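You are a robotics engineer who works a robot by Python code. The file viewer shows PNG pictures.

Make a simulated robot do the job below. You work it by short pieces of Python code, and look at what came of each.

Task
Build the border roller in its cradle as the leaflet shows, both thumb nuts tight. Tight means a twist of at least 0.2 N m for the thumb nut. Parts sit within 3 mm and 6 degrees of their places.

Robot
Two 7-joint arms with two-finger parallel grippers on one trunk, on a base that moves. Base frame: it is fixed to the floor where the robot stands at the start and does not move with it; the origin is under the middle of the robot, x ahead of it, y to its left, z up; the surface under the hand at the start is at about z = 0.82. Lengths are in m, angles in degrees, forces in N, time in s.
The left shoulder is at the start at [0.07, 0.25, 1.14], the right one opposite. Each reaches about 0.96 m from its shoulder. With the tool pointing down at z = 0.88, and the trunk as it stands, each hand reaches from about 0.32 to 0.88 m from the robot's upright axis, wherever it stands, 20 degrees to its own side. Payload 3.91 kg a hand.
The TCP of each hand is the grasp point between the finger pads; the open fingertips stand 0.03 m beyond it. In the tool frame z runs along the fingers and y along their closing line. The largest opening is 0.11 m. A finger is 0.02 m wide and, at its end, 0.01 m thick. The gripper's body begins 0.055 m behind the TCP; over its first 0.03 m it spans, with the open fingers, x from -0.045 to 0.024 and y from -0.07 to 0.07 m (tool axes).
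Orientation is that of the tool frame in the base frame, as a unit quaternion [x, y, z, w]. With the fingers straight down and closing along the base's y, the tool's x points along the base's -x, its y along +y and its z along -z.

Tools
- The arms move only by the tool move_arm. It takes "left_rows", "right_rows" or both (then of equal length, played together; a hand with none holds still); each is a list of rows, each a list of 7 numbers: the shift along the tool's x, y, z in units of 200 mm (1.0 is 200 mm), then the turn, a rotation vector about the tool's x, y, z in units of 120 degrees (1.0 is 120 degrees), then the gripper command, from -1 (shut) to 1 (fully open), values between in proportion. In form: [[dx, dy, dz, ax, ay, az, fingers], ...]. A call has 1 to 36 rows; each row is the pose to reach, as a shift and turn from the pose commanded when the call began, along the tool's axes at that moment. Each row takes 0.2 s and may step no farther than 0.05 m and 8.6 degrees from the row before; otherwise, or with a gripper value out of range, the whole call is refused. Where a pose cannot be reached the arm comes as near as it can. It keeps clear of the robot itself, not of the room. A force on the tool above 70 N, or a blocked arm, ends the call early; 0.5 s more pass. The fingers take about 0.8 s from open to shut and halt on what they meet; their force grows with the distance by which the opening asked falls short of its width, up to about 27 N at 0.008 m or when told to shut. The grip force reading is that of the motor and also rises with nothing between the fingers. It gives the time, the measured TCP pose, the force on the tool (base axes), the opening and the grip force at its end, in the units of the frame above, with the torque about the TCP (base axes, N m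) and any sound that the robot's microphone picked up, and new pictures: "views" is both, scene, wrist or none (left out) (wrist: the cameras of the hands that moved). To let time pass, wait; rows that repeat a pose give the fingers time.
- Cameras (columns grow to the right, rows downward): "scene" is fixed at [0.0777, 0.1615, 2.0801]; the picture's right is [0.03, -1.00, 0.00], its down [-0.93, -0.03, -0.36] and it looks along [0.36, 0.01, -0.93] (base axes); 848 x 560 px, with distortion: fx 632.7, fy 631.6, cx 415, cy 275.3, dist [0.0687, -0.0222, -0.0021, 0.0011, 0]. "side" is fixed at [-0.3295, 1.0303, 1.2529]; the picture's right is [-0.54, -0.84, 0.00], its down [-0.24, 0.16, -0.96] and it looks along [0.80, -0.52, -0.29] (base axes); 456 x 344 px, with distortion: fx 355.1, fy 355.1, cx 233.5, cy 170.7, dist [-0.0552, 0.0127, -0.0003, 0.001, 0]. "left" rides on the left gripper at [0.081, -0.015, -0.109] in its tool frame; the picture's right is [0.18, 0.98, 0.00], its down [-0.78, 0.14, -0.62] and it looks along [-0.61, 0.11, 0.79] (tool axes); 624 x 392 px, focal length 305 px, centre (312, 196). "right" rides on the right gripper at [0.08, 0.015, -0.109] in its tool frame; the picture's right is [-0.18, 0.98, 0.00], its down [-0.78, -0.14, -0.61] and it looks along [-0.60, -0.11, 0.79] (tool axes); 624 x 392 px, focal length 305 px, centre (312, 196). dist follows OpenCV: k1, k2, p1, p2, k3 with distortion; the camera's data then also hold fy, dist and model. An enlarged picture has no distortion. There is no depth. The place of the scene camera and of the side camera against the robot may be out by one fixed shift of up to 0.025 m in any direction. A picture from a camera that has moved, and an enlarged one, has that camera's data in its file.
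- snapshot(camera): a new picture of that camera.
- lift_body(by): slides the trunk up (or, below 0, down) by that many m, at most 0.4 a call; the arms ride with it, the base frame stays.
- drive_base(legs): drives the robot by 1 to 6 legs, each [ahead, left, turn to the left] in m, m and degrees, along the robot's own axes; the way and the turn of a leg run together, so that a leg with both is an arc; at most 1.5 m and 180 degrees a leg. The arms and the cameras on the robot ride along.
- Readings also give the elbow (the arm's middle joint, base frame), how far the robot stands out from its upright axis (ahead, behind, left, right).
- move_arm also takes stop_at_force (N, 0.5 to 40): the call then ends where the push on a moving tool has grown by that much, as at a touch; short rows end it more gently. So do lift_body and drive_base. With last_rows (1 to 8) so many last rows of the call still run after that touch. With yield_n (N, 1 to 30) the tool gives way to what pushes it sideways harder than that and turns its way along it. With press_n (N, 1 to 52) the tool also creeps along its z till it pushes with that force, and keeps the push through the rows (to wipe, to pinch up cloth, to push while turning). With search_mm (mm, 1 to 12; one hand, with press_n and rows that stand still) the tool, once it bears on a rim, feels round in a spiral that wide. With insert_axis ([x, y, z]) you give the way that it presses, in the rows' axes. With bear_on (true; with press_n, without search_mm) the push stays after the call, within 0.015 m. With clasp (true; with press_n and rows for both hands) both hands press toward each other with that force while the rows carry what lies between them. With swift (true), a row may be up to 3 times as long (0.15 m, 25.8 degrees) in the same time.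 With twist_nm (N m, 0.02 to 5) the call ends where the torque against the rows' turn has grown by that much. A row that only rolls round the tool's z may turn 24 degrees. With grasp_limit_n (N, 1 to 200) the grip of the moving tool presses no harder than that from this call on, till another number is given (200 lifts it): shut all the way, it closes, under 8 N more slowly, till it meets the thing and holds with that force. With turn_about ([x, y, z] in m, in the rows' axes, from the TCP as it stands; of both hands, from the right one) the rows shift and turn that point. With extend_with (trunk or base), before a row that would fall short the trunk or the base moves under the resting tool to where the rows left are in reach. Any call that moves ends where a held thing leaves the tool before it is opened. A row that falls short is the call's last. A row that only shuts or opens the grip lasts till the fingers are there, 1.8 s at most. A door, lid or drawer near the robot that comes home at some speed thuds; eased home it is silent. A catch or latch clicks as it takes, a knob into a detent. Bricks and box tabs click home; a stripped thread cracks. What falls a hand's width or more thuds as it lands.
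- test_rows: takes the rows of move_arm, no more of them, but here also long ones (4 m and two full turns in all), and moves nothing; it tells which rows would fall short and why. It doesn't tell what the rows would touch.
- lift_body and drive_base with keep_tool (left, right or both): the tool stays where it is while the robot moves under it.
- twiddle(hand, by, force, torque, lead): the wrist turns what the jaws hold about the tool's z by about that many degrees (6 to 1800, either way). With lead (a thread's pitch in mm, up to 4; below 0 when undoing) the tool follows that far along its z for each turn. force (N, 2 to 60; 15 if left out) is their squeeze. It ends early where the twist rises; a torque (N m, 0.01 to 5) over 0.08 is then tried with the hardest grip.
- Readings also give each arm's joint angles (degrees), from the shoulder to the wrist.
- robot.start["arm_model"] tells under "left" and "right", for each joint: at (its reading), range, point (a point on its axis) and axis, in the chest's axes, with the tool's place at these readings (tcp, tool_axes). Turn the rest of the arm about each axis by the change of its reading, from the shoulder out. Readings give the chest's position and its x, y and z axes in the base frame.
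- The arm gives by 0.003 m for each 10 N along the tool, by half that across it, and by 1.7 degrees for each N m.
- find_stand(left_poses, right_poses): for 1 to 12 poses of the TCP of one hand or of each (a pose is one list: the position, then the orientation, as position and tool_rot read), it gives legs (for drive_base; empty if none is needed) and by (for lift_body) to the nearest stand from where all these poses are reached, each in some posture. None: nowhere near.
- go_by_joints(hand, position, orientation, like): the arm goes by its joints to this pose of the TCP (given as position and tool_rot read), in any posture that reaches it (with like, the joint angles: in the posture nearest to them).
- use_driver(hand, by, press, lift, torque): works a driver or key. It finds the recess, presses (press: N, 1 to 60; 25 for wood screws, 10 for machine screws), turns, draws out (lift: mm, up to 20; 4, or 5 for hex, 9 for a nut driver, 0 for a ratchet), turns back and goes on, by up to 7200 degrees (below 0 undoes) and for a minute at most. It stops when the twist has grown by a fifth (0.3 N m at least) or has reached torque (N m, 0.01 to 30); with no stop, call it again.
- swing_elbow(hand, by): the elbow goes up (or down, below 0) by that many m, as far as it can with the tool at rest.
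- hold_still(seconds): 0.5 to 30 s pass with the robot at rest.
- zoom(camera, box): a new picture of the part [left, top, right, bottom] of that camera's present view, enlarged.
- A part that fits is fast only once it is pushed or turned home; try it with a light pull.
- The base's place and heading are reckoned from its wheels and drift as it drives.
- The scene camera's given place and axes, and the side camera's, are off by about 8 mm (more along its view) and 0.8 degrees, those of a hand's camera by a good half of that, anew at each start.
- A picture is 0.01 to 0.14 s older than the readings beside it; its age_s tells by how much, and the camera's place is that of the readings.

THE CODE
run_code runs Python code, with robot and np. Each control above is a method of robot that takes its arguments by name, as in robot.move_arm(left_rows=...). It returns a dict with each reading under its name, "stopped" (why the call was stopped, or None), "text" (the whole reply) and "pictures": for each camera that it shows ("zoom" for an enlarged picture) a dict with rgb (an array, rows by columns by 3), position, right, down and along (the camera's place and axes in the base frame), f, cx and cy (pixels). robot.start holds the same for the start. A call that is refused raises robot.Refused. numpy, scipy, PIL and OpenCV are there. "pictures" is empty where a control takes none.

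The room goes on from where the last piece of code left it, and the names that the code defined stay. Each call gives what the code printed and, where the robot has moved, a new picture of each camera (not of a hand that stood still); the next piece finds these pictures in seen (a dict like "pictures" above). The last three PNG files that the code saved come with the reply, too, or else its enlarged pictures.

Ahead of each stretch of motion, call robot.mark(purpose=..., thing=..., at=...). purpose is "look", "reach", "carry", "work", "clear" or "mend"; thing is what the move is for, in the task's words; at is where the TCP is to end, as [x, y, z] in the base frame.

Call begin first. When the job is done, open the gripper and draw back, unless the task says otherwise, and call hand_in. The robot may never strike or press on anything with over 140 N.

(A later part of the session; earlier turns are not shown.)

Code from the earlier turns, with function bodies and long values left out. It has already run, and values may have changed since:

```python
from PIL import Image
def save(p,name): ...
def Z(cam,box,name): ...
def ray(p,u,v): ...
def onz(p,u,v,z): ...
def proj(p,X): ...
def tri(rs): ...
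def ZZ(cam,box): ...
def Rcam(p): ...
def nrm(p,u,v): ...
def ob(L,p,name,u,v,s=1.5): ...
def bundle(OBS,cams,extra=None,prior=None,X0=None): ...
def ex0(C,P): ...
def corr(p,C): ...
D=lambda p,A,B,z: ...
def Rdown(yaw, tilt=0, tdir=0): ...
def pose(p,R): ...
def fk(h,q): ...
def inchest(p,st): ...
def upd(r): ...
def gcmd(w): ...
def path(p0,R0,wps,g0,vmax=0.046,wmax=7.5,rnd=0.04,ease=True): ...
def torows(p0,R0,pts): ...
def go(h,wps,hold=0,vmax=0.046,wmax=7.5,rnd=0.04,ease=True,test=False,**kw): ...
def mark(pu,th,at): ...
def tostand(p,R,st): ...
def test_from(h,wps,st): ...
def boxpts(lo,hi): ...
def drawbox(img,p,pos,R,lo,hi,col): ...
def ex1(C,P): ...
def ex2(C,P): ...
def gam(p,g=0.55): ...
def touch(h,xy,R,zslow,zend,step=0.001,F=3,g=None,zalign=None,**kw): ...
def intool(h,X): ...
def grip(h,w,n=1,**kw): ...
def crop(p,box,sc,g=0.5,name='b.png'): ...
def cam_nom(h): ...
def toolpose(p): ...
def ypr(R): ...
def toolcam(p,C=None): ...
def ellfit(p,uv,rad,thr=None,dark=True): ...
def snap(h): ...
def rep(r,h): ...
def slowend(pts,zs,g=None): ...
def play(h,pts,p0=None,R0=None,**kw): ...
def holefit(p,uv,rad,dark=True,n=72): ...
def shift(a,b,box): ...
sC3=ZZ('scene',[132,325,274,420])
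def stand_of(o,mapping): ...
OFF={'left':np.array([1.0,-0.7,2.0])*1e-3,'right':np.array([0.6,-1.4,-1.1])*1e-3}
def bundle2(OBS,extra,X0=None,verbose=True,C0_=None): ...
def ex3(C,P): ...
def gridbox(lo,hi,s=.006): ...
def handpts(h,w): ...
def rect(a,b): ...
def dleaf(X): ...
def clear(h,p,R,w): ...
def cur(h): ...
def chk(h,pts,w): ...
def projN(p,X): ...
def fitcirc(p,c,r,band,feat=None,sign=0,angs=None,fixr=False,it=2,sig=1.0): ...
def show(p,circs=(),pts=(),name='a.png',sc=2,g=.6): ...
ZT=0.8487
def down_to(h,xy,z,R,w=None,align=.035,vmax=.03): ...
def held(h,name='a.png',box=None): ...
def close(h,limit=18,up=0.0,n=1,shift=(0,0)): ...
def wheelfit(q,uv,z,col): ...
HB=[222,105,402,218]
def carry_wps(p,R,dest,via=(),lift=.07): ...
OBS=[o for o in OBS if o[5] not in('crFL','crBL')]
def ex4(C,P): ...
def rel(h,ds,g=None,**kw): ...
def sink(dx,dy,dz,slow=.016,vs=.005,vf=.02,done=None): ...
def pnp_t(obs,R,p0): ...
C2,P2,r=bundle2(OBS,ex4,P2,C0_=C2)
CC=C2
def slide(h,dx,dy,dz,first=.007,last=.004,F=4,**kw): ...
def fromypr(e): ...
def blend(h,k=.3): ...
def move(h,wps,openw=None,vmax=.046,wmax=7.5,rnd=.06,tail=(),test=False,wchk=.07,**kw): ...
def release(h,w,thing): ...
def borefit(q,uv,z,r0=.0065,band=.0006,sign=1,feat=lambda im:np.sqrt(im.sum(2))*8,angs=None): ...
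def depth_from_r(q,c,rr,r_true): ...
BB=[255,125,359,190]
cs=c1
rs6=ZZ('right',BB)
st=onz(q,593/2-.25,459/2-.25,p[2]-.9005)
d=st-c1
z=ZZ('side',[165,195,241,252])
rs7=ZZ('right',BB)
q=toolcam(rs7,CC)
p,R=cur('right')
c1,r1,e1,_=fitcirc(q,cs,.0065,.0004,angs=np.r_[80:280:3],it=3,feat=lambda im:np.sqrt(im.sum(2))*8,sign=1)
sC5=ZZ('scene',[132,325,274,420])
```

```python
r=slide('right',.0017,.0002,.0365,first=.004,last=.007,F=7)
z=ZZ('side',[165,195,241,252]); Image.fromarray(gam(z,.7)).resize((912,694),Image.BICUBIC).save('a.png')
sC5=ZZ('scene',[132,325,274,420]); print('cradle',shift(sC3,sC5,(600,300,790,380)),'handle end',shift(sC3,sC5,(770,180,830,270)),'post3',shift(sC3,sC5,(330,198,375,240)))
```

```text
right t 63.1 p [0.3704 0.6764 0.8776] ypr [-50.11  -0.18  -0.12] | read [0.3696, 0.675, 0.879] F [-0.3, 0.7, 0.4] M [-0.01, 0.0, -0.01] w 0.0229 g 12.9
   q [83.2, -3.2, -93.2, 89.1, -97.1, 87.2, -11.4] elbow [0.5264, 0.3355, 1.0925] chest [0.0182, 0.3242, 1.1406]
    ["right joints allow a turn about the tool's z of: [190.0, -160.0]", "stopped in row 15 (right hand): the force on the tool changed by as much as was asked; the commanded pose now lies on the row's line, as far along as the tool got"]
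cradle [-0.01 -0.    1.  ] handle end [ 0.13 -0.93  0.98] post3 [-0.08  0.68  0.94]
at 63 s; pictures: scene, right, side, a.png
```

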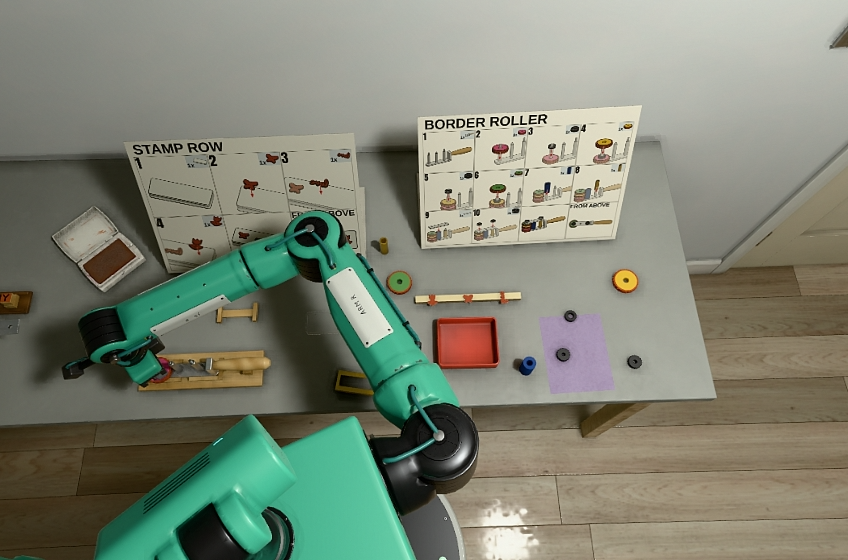

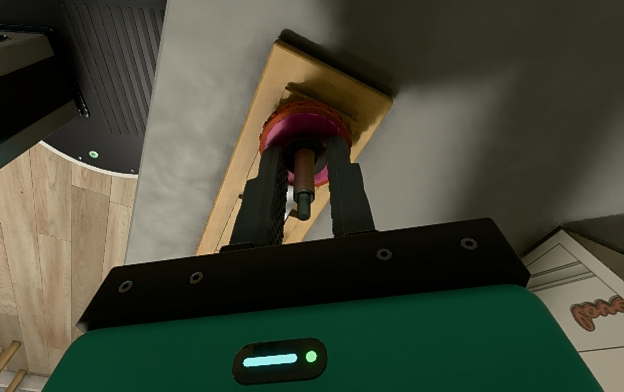

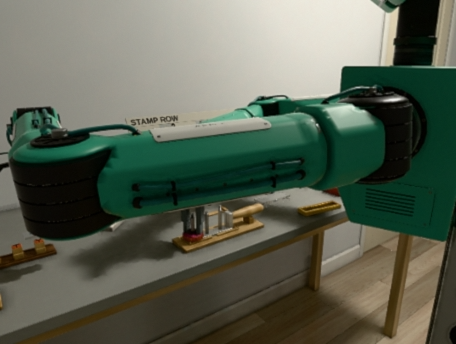

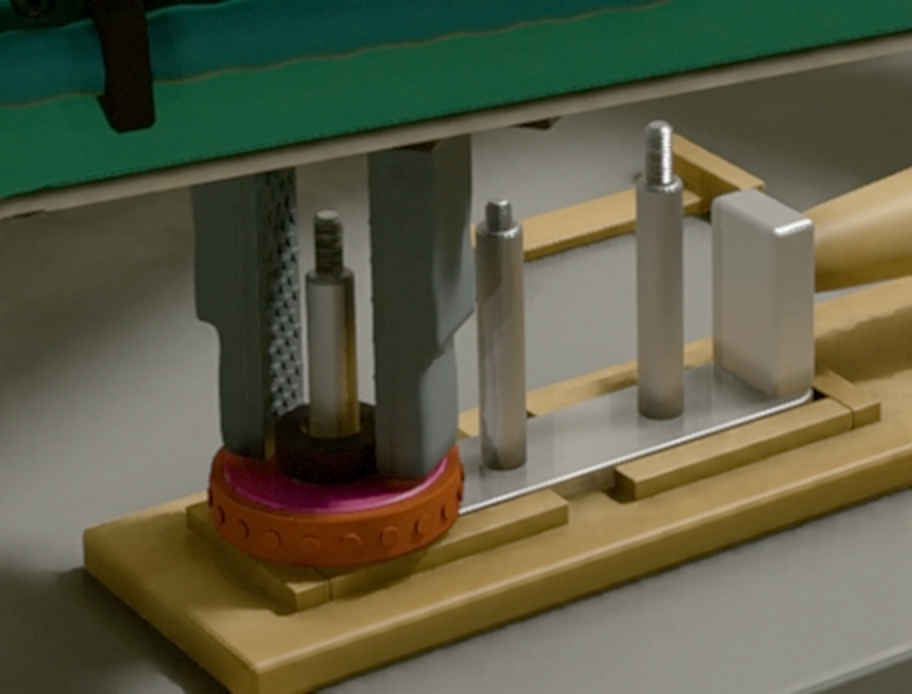

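```python
release('right',.033,'first spacer')
p,R=cur('right'); yl=P2['yellow']; Ry=Rdown(-70)
mark('reach','yellow wheel',np.r_[yl[:2],.85])
r=move('right',[(np.r_[p[:2],.985],None,.036),((.47,.25,1.0),Rdown(-60),.06),((.575,-.22,.975),Rdown(-69),.07),(np.r_[yl[:2],.918],Ry,.07)],rnd=.05)
ry1=ZZ('right',[232,45,392,165]); q=corr(ry1,CC)
c,rr,e=wheelfit(q,projN(q,yl),.830,'yellow'); print(c,rr,e,yl); show(q,[(c,rr,(0,0,255))],sc=1)
z=ZZ('side',[165,195,241,252]); Image.fromarray(gam(z,.7)).resize((912,694),Image.BICUBIC).save('b.png')
```

```text
open 0.0327 [0.5, 0.5, -0.1] None
26 every row is in reach leaflets [0.0825 0.1652]
right t 70.0 p [ 0.5866 -0.2664  0.917 ] ypr [-69.75   0.1    0.22] | read [0.5856, -0.2676, 0.9184] F [0.2, -0.1, 0.0] M [-0.03, 0.02, -0.02] w 0.0699 g 0.0
   q [85.6, 114.7, -92.2, 92.7, -88.2, 83.6, -106.4] elbow [0.2136, -0.2703, 1.1491] chest [0.018, 0.3224, 1.1389]
    ["right joints allow a turn about the tool's z of: [270.0, -60.0]"]
[ 0.5856 -0.2628  0.83  ] 0.02249367296617845 0.036046381537680916 [ 0.5862 -0.2631  0.8301]
at 70 s; pictures: scene, right, side, a.png, b.png
```

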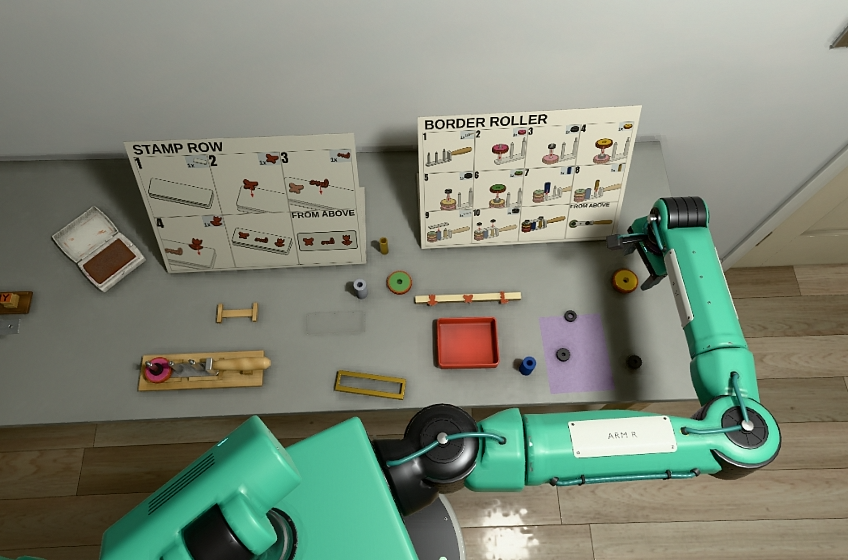

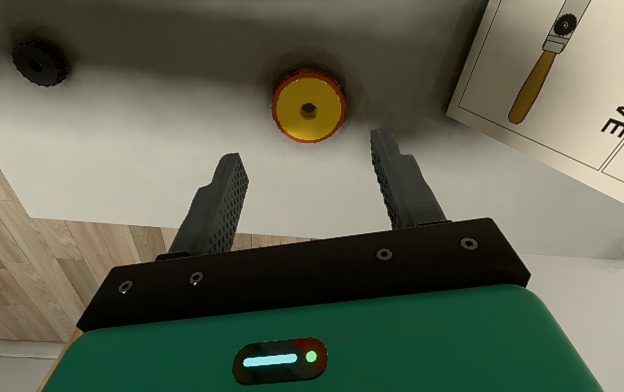

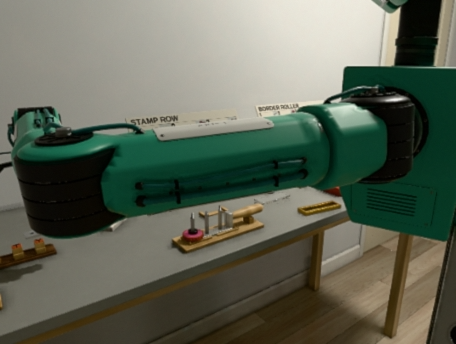

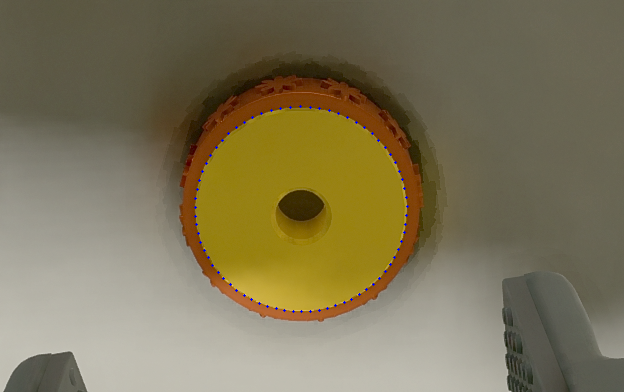

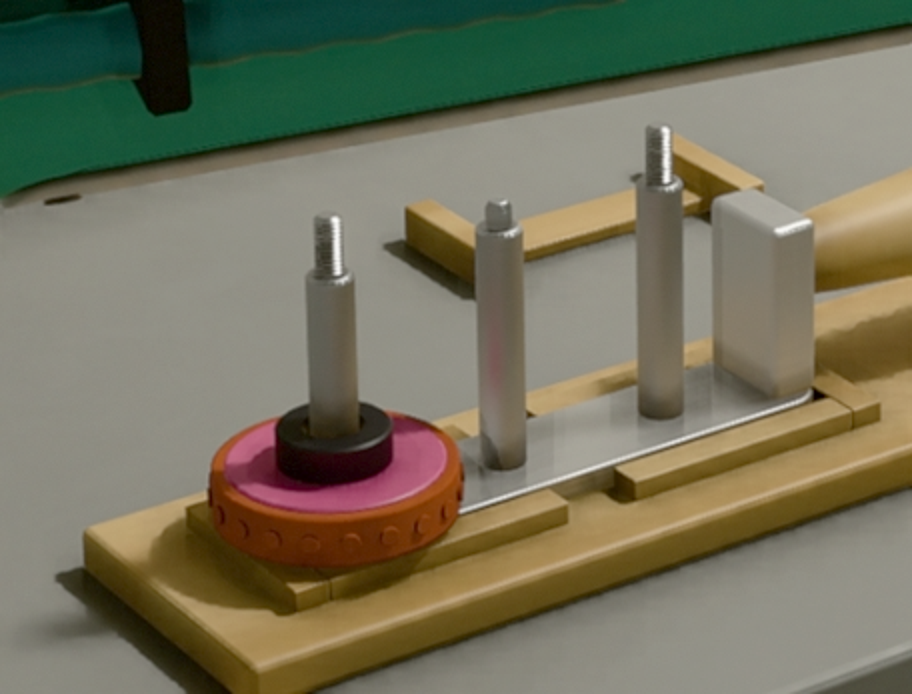

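```python
ob(OBS,ry1,'yellow',*projN(q,c),s=1.0)
def down(h,xy,z,R,w,align=.035):
    p0,_=cur(h); o=R.apply(OFF[h]); xy=np.array(xy[:2])-o[:2]
    return move(h,[(np.r_[xy,min(z+align,p0[2]-.005)],R,w),(np.r_[xy,z+.003],R,w)],vmax=.03,rnd=.015,tail=[z],wchk=w)
r=down('right',c,ZT+.0018,Ry,.066)
r=close('right',18)
ry2=ZZ('right',HB); q=toolcam(ry2,CC)
cw,rr,e=wheelfit(q,(303,205),.0195,'yellow'); print(cw,rr,e); show(q,[(cw,rr,(0,0,255))])
```

```text
5 every row is in reach leaflets [0.0561 0.4448]
right t 71.4 p [ 0.5861 -0.2623  0.8501] ypr [-70.03   0.26   0.2 ] | read [0.5842, -0.2633, 0.8514] F [0.3, -0.2, 0.0] M [0.01, -0.03, -0.03] w 0.066 g 0.0
   q [85.1, 112.7, -102.1, 91.7, -88.2, 73.3, -105.5] elbow [0.2296, -0.2726, 1.1469] chest [0.0172, 0.3228, 1.1398]
    ["right joints allow a turn about the tool's z of: [270.0, -60.0]"]
right t 72.7 p [ 0.5852 -0.2626  0.8502] ypr [-70.14  -0.01   0.06] | read [0.5837, -0.2635, 0.8518] F [-0.5, -0.2, -0.3] M [0.01, 0.0, -0.04] w 0.0509 g 16.0
   q [84.9, 112.8, -101.9, 91.9, -88.5, 73.2, -105.3] elbow [0.2296, -0.2726, 1.1469] chest [0.0171, 0.3228, 1.1398]
    ["right joints allow a turn about the tool's z of: [270.0, -60.0]"]
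[0.0002 0.0008 0.0195] 0.022854674033030587 0.042754606239673976
at 73 s; pictures: scene, right, side, a.png
```

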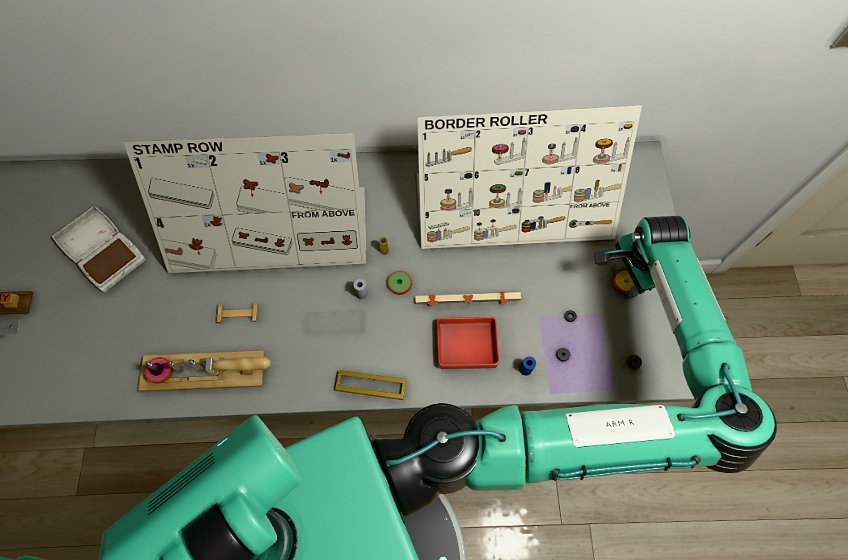

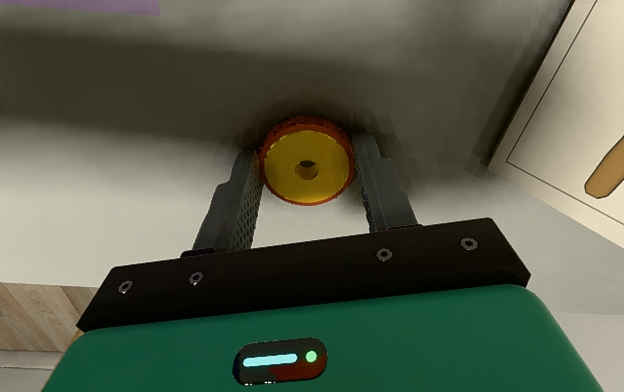

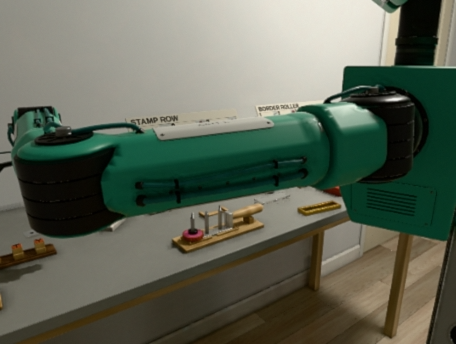

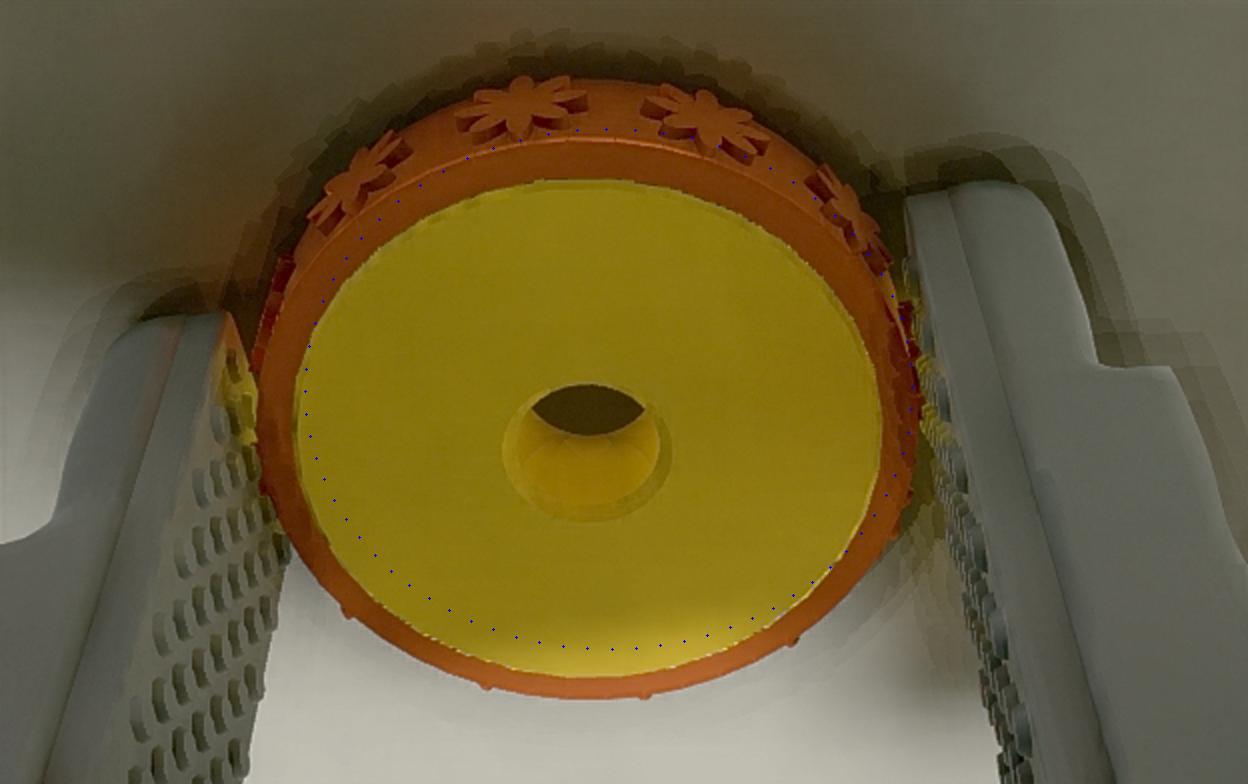

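```python
cw,rr,e=wheelfit(q,(294,225),.0195,'yellow'); print(cw,rr,e); assert abs(rr-.02245)<.0002 and abs(cw[1]+.0016)<.0008
p,R=cur('right'); dest=np.r_[P2['post1'][:2]+[0.0005,-.002],.998]-Ry.apply([cw[0],cw[1],0])
mark('carry','yellow wheel',(dest[0],dest[1],.886))
r=move('right',[(p+[0,0,.09],None,None),((.54,-.12,.985),None,None),((.47,.25,1.0),None,None),(dest,Ry,None)],rnd=.1,vmax=.043)
ry3=ZZ('right',[222,85,402,218]); q=toolcam(ry3,CC); p,R=cur('right')
cw,rr,e=wheelfit(q,projN(q,cw),.0195,'yellow'); print(cw,rr,e)
ry4=ZZ('right',[258,72,362,137]); q4=toolcam(ry4,CC)
st=R.inv().apply(P2['post1']-p); print('post by readings',st)
show(q,[(cw,rr,(0,0,255))]); show(q4,[(st,.002,(255,0,0))],name='b.png',g=.7)
```

```text
[-0.0027 -0.0015  0.0195] 0.022533888185763882 0.03414770715552355
27 every row is in reach leaflets [0.0598 0.1668]
right t 79.3 p [0.3729 0.6802 0.9997] ypr [-70.08   0.05  -0.04] | read [0.3717, 0.6791, 1.0015] F [-0.7, 0.7, -0.2] M [0.02, 0.02, 0.01] w 0.0509 g 15.9
   q [92.5, -3.6, -84.6, 88.4, -87.8, 95.2, 8.3] elbow [0.5269, 0.3376, 1.1551] chest [0.0178, 0.3245, 1.1383]
    ["right joints allow a turn about the tool's z of: [160.0, -180.0]"]
[-0.0027 -0.0015  0.0195] 0.022533779612337324 0.040956064507698155
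post by readings [-0.0004 -0.0053  0.0992]
at 79 s; pictures: scene, right, side, a.png, b.png
```

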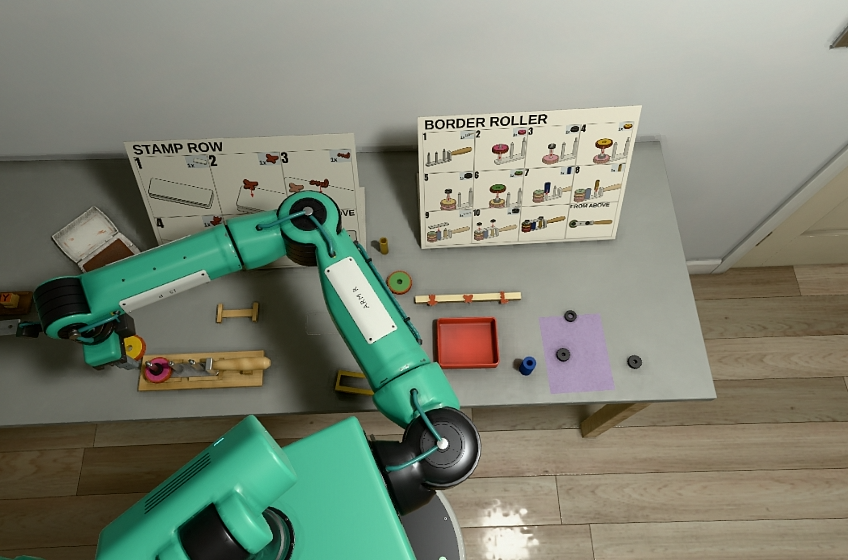

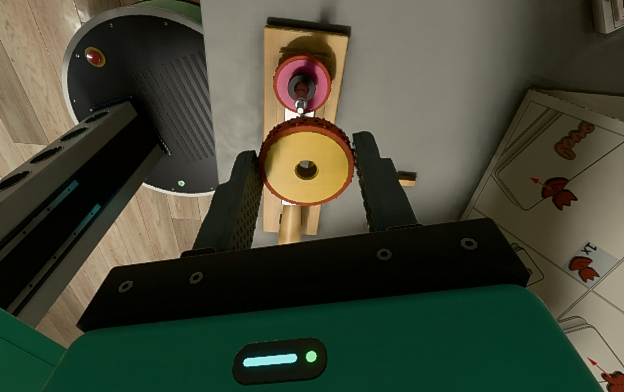

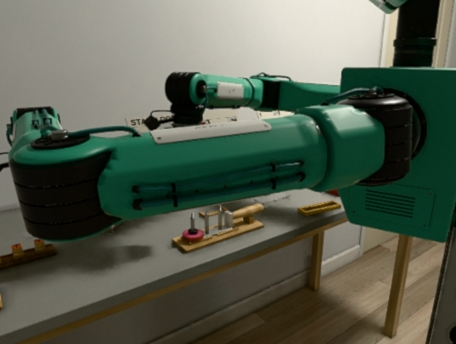

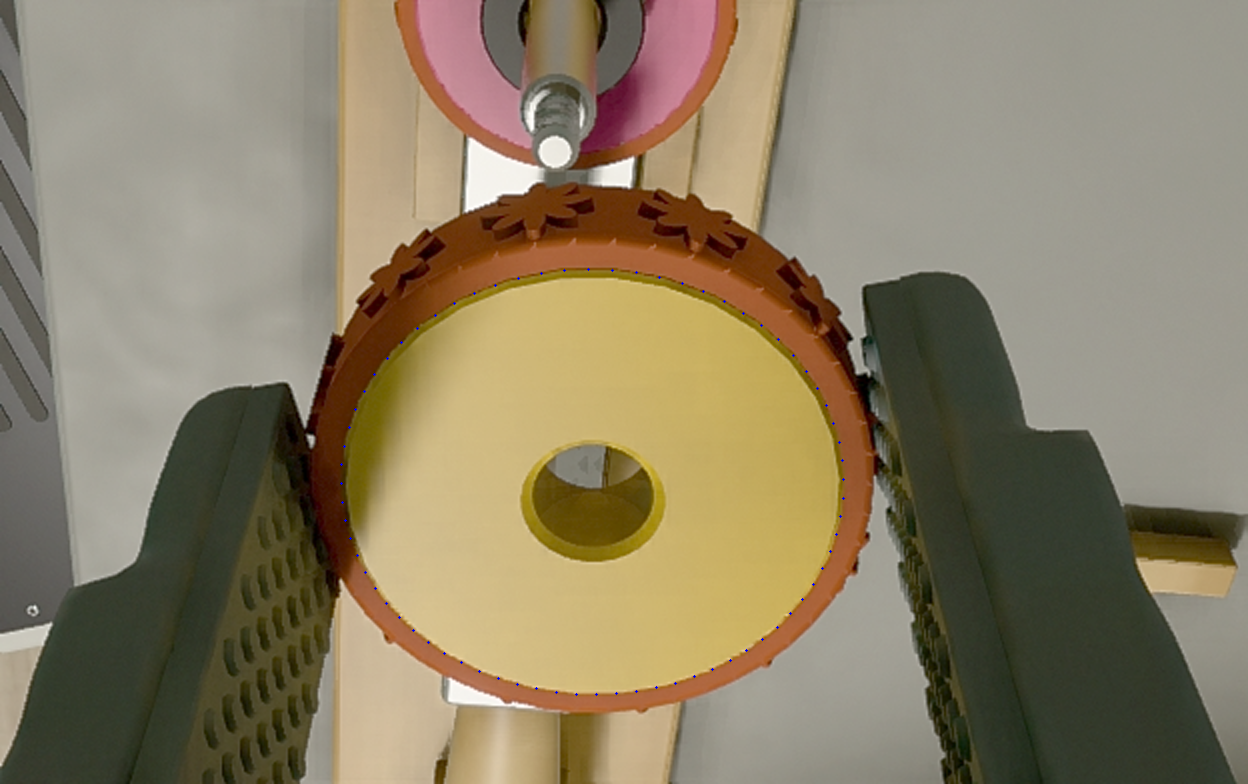

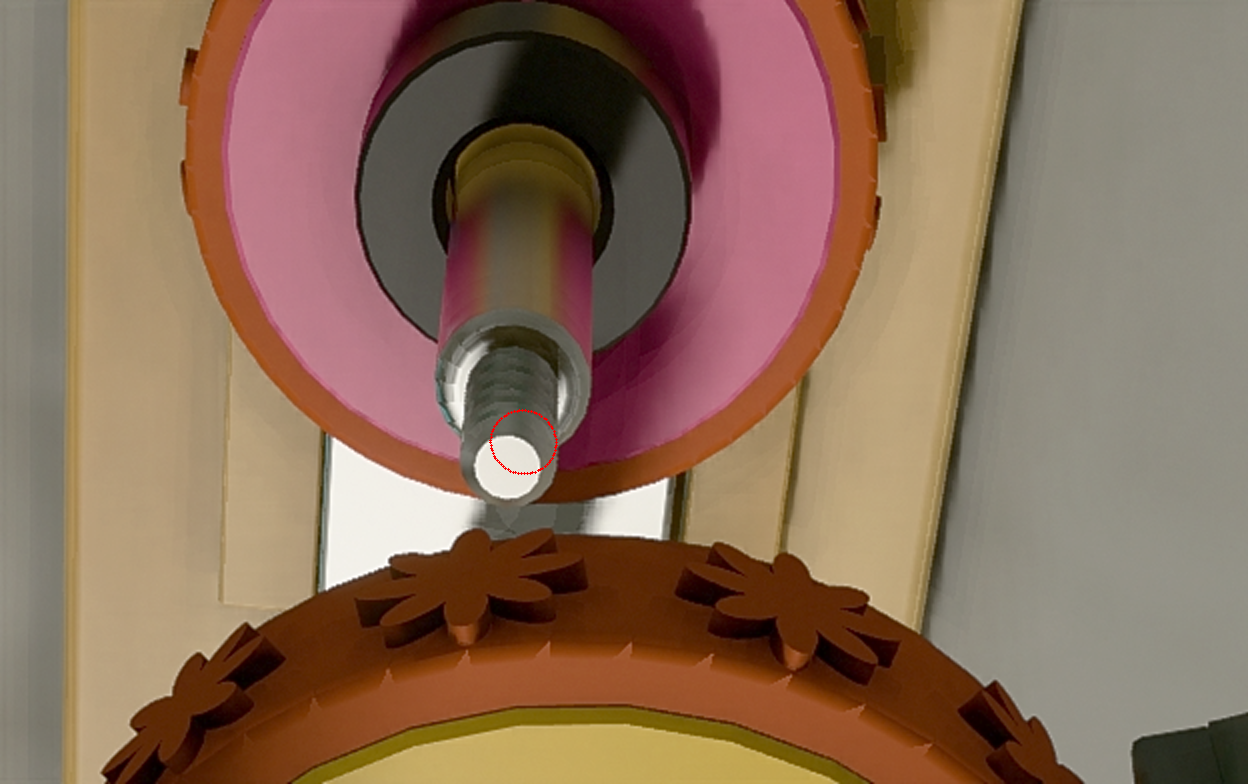

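```python
def studfit(q,uv,z,r=.002):
    c,rr,e,_=fitcirc(q,onz(q,uv[0]/2-.25,uv[1]/2-.25,z),r,.0004,it=2,fixr=True); return c
st=studfit(q4,(508,467),p[2]-.9005); cb=cw+[-.0003,0,0]; d=st-cb; print(st,d,p+R.apply(st))
r=rel('right',sink(d[0],d[1],p[2]-.9202))
ry5=ZZ('right',[255,135,359,200]); q=toolcam(ry5,CC); p,R=cur('right')
cb,rb,e,_=fitcirc(q,cb,.0065,.0005,feat=lambda im:im[...,2],sign=1); print('bore',cb,rb,e)
show(q,[(cb,rb,(0,0,255)),(np.r_[cb[:2],p[2]-.9005],.002,(255,0,0))],g=.7)
```

```text
[-0.0018 -0.0066  0.0992] [ 0.0013 -0.0051  0.0797] [0.3672 0.6762 0.9005]
right t 81.4 p [0.368  0.6808 0.9171] ypr [-69.99   0.08   0.02] | read [0.3667, 0.6794, 0.9177] F [1.2, -0.2, 1.0] M [-0.02, -0.01, -0.02] w 0.0509 g 16.0
   q [86.6, -3.8, -90.5, 89.1, -93.5, 89.6, 9.0] elbow [0.5245, 0.3386, 1.1138] chest [0.0178, 0.3244, 1.1384]
    ["right joints allow a turn about the tool's z of: [160.0, -180.0]"]
bore [-0.0031 -0.0015  0.0195] 0.00650437336443719 0.014024198475184557
at 81 s; pictures: scene, right, side, a.png
```

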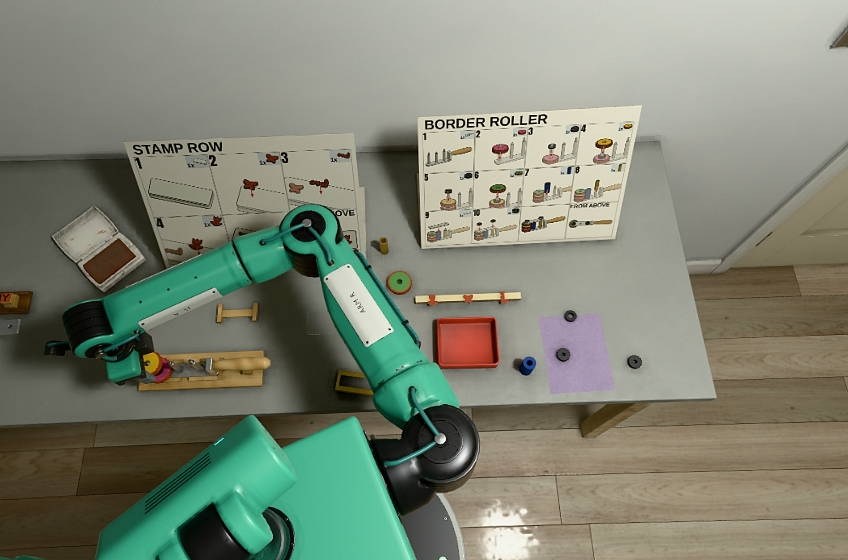

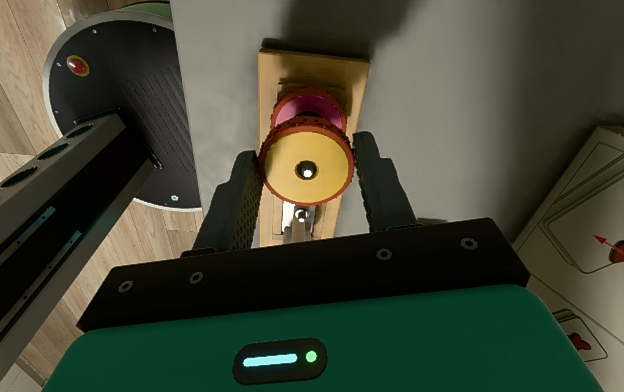

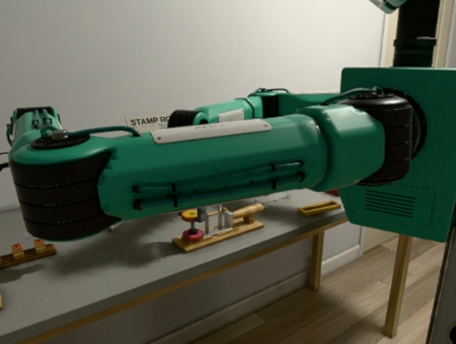

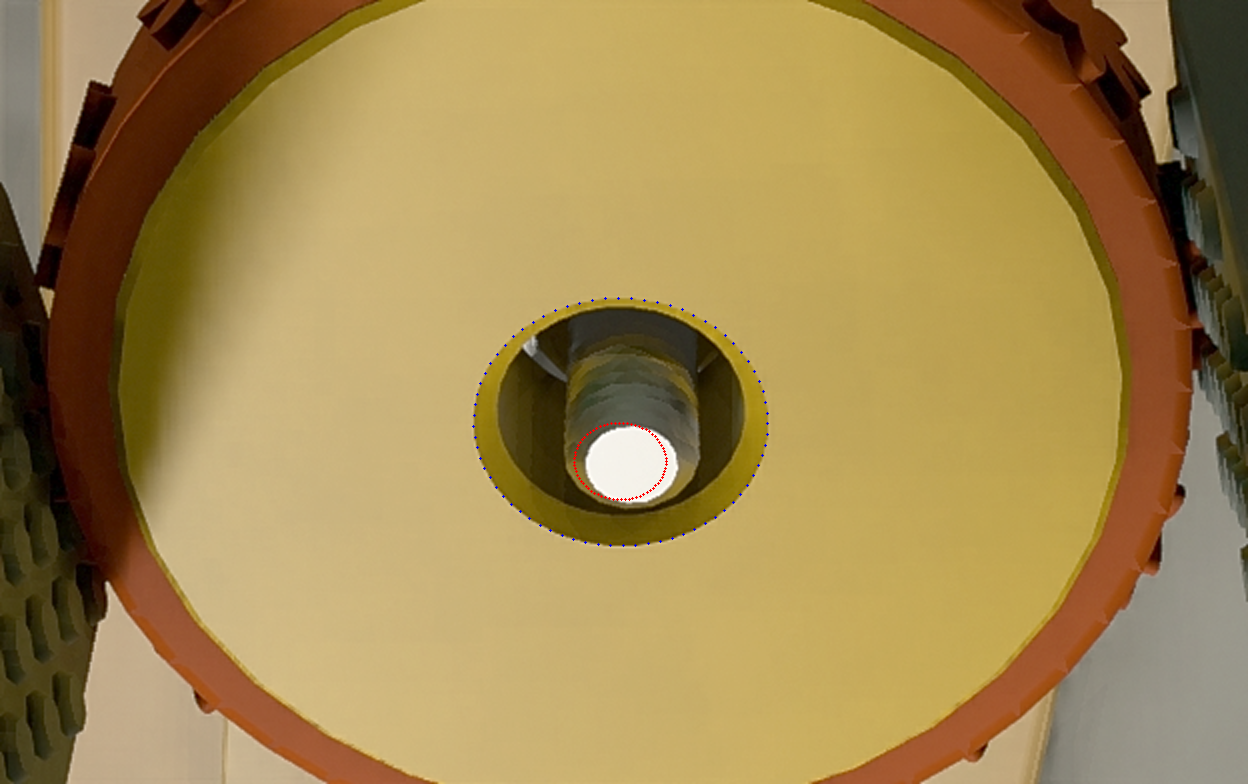

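```python
mark('work','yellow wheel',(p[0],p[1],.886))
r=slide('right',0,.0004,.036,first=.005,last=.008,F=7)
def sideview(name='a.png',box=[165,195,241,252]):
    z=ZZ('side',box); Image.fromarray(gam(z,.7)).resize((912,694),Image.BICUBIC).save(name); return z
sideview();
```

```text
right t 85.1 p [0.3681 0.68   0.8861] ypr [-70.04   0.21  -0.04] | read [0.3672, 0.6781, 0.8869] F [-0.1, -1.5, 1.3] M [-0.02, 0.04, 0.0] w 0.0509 g 16.1
   q [84.3, -3.9, -92.8, 88.5, -95.7, 87.4, 8.5] elbow [0.5239, 0.3377, 1.0991] chest [0.0176, 0.3244, 1.1383]
    ["right joints allow a turn about the tool's z of: [170.0, -180.0]", "stopped in row 16 (right hand): the force on the tool changed by as much as was asked; the commanded pose now lies on the row's line, as far along as the tool got"]
at 85 s; pictures: scene, right, side, a.png
```

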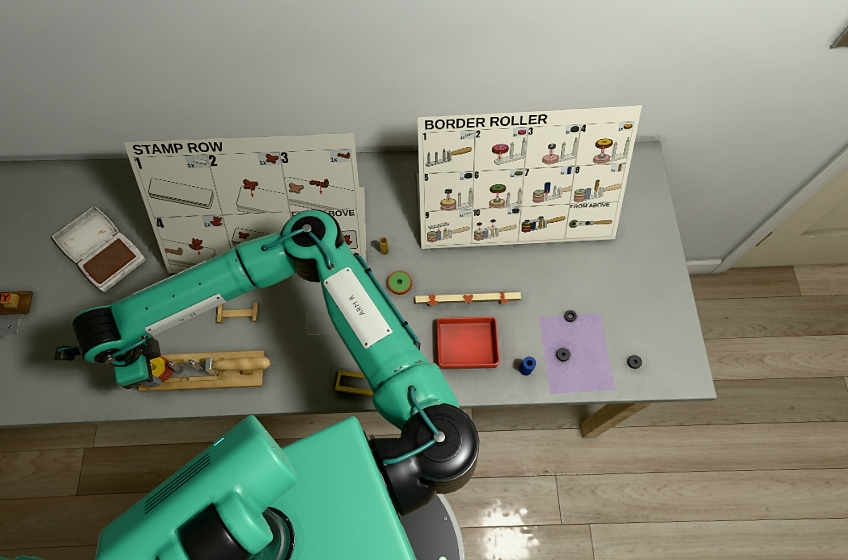

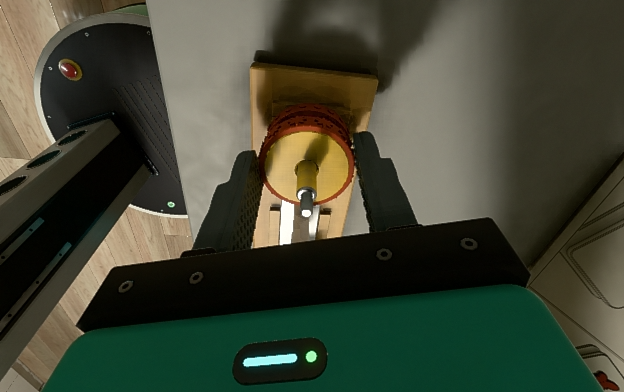

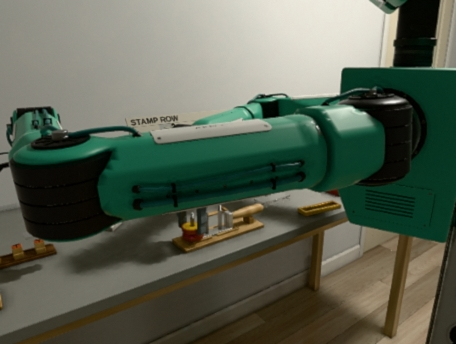

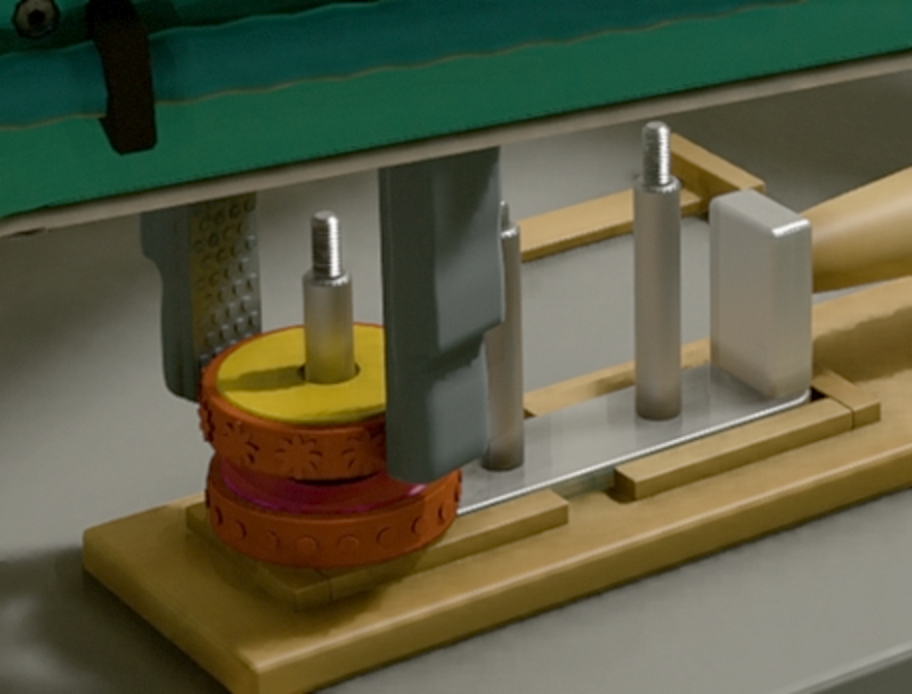

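```python
release('right',.062,'yellow wheel')
p,R=cur('right'); sa=P2['spA']; Ra=Rdown(-60)
mark('reach','second spacer',np.r_[sa[:2],.85])
r=move('right',[(np.r_[p[:2],.985],None,.062),((.48,.28,1.0),Rdown(-65),.05),((.505,-.10,.975),Ra,.04),(np.r_[sa[:2],.915],Ra,.04)],rnd=.05)
p,R=cur('right'); uv=proj(corr(snap('right'),CC),sa); box=[uv[0]-52,uv[1]-33,uv[0]+52,uv[1]+32]
ra1=ZZ('right',[int(v) for v in box]); q=corr(ra1,CC)
show(q,[(np.r_[sa[:2],.827],.0065,(0,255,0))],g=.5); sideview('b.png');
```

```text
open 0.0623 [-0.8, 0.1, 0.5] None
24 every row is in reach leaflets [0.1428 0.1547]
right t 90.9 p [ 0.5054 -0.1471  0.9143] ypr [-60.22   0.09  -0.12] | read [0.5048, -0.1487, 0.9156] F [0.2, -0.5, 0.7] M [0.02, 0.02, -0.01] w 0.0403 g 0.1
   q [86.0, 123.3, -93.1, 120.2, -91.4, 83.3, -97.0] elbow [0.1558, -0.2741, 1.1517] chest [0.0177, 0.3213, 1.1366]
    ["right joints allow a turn about the tool's z of: [270.0, -70.0]"]
at 91 s; pictures: scene, right, side, a.png, b.png
```

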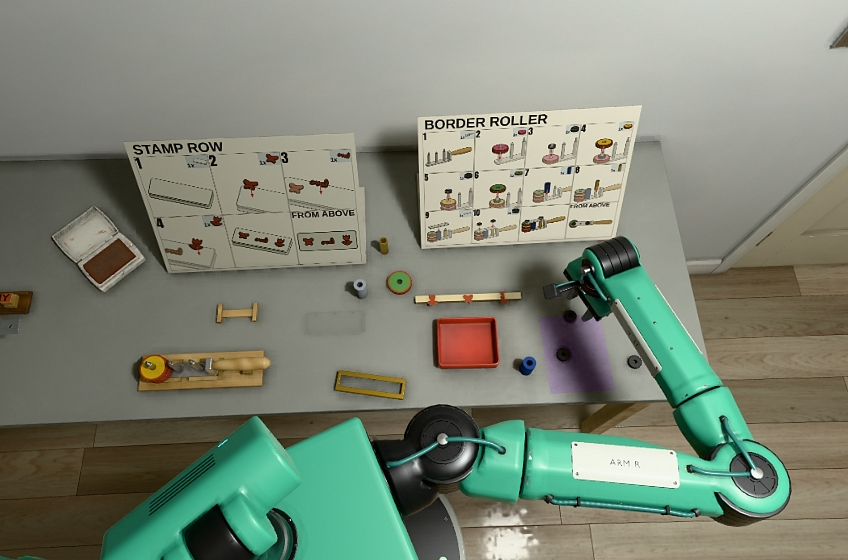

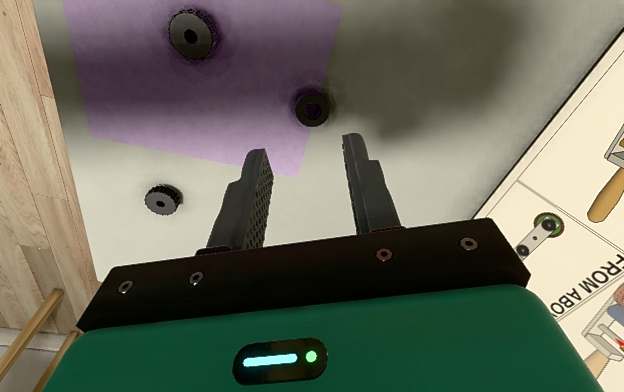

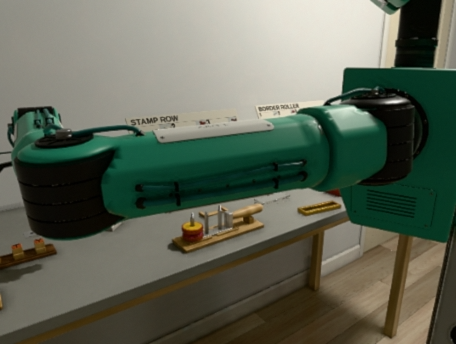

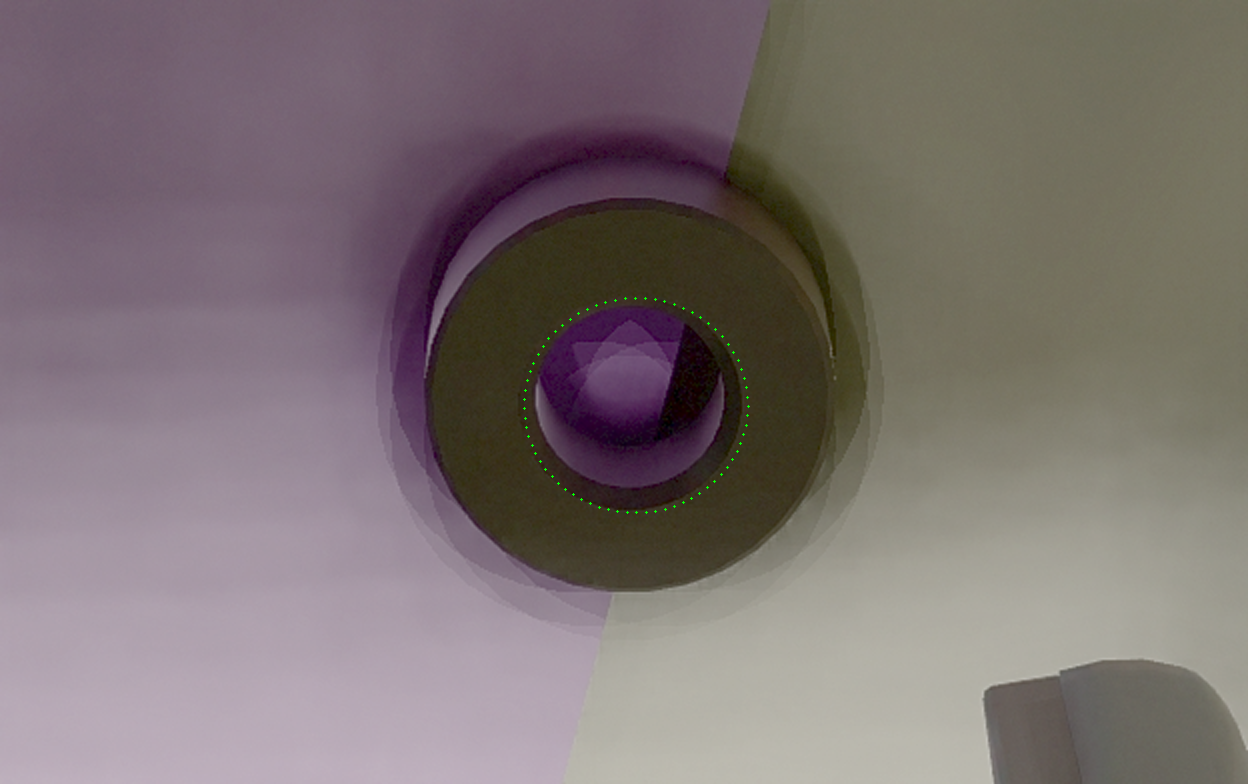

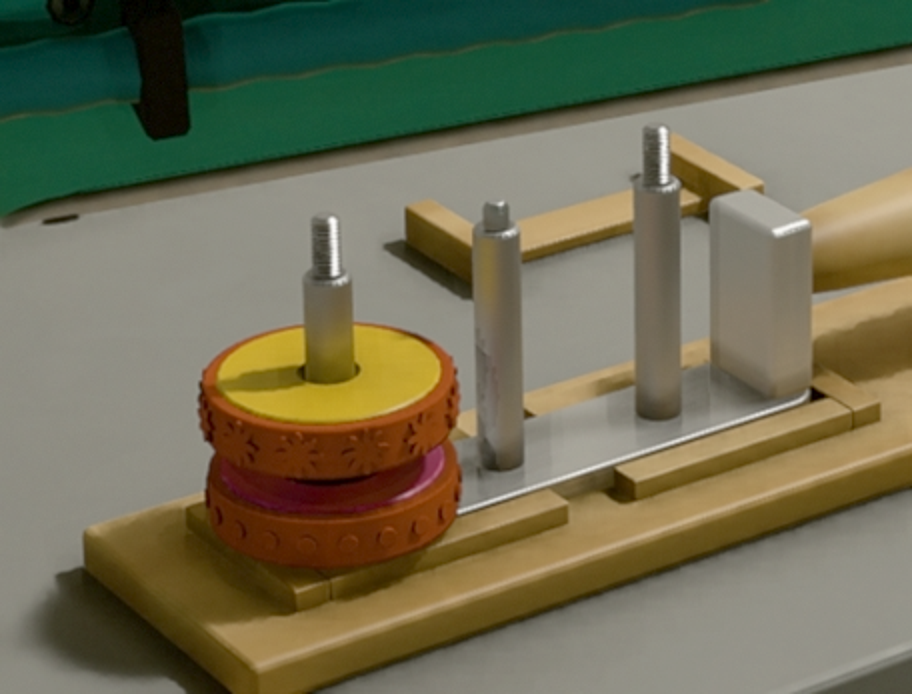

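```python
c=onz(q,630/2-.25,403/2-.25,.827); print(c); ob(OBS,ra1,'spA',630/2-.25,403/2-.25,s=1.5)
rn1=ZZ('right',[140,3,244,68]); rn2=ZZ('right',[110,167,214,232])
Image.fromarray(np.vstack([gam(rn1,.5),gam(rn2,.5)])).save('b.png')
r=down('right',c,ZT+.0015,Ra,.038)
r=close('right',15)
ra2=ZZ('right',BB); q=toolcam(ra2,CC); show(q,[(np.array([0.0006,-.0015,.023]),.0065,(0,255,0))],g=.45)
```

```text
[ 0.5065 -0.1436  0.827 ]
5 every row is in reach leaflets [0.1346 0.3637]
right t 92.8 p [ 0.5077 -0.1401  0.8497] ypr [-60.09   0.2   -0.14] | read [0.5063, -0.1413, 0.8509] F [0.4, -1.6, -1.4] M [-0.02, 0.03, 0.0] w 0.0374 g 0.1
   q [84.6, 120.2, -102.9, 118.8, -96.2, 73.4, -94.8] elbow [0.1759, -0.2739, 1.1495] chest [0.0178, 0.3213, 1.1364]
    ["right joints allow a turn about the tool's z of: [270.0, -70.0]"]
right t 94.0 p [ 0.5075 -0.1399  0.8502] ypr [-60.08   0.11  -0.13] | read [0.5062, -0.1412, 0.8513] F [-0.6, -0.4, 0.0] M [-0.01, -0.01, -0.02] w 0.0223 g 13.6
   q [84.5, 120.3, -102.8, 118.8, -96.2, 73.3, -94.8] elbow [0.1771, -0.2747, 1.1466] chest [0.0177, 0.3213, 1.1364]
    ["right joints allow a turn about the tool's z of: [270.0, -70.0]"]
at 94 s; pictures: scene, right, side, b.png, a.png
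```

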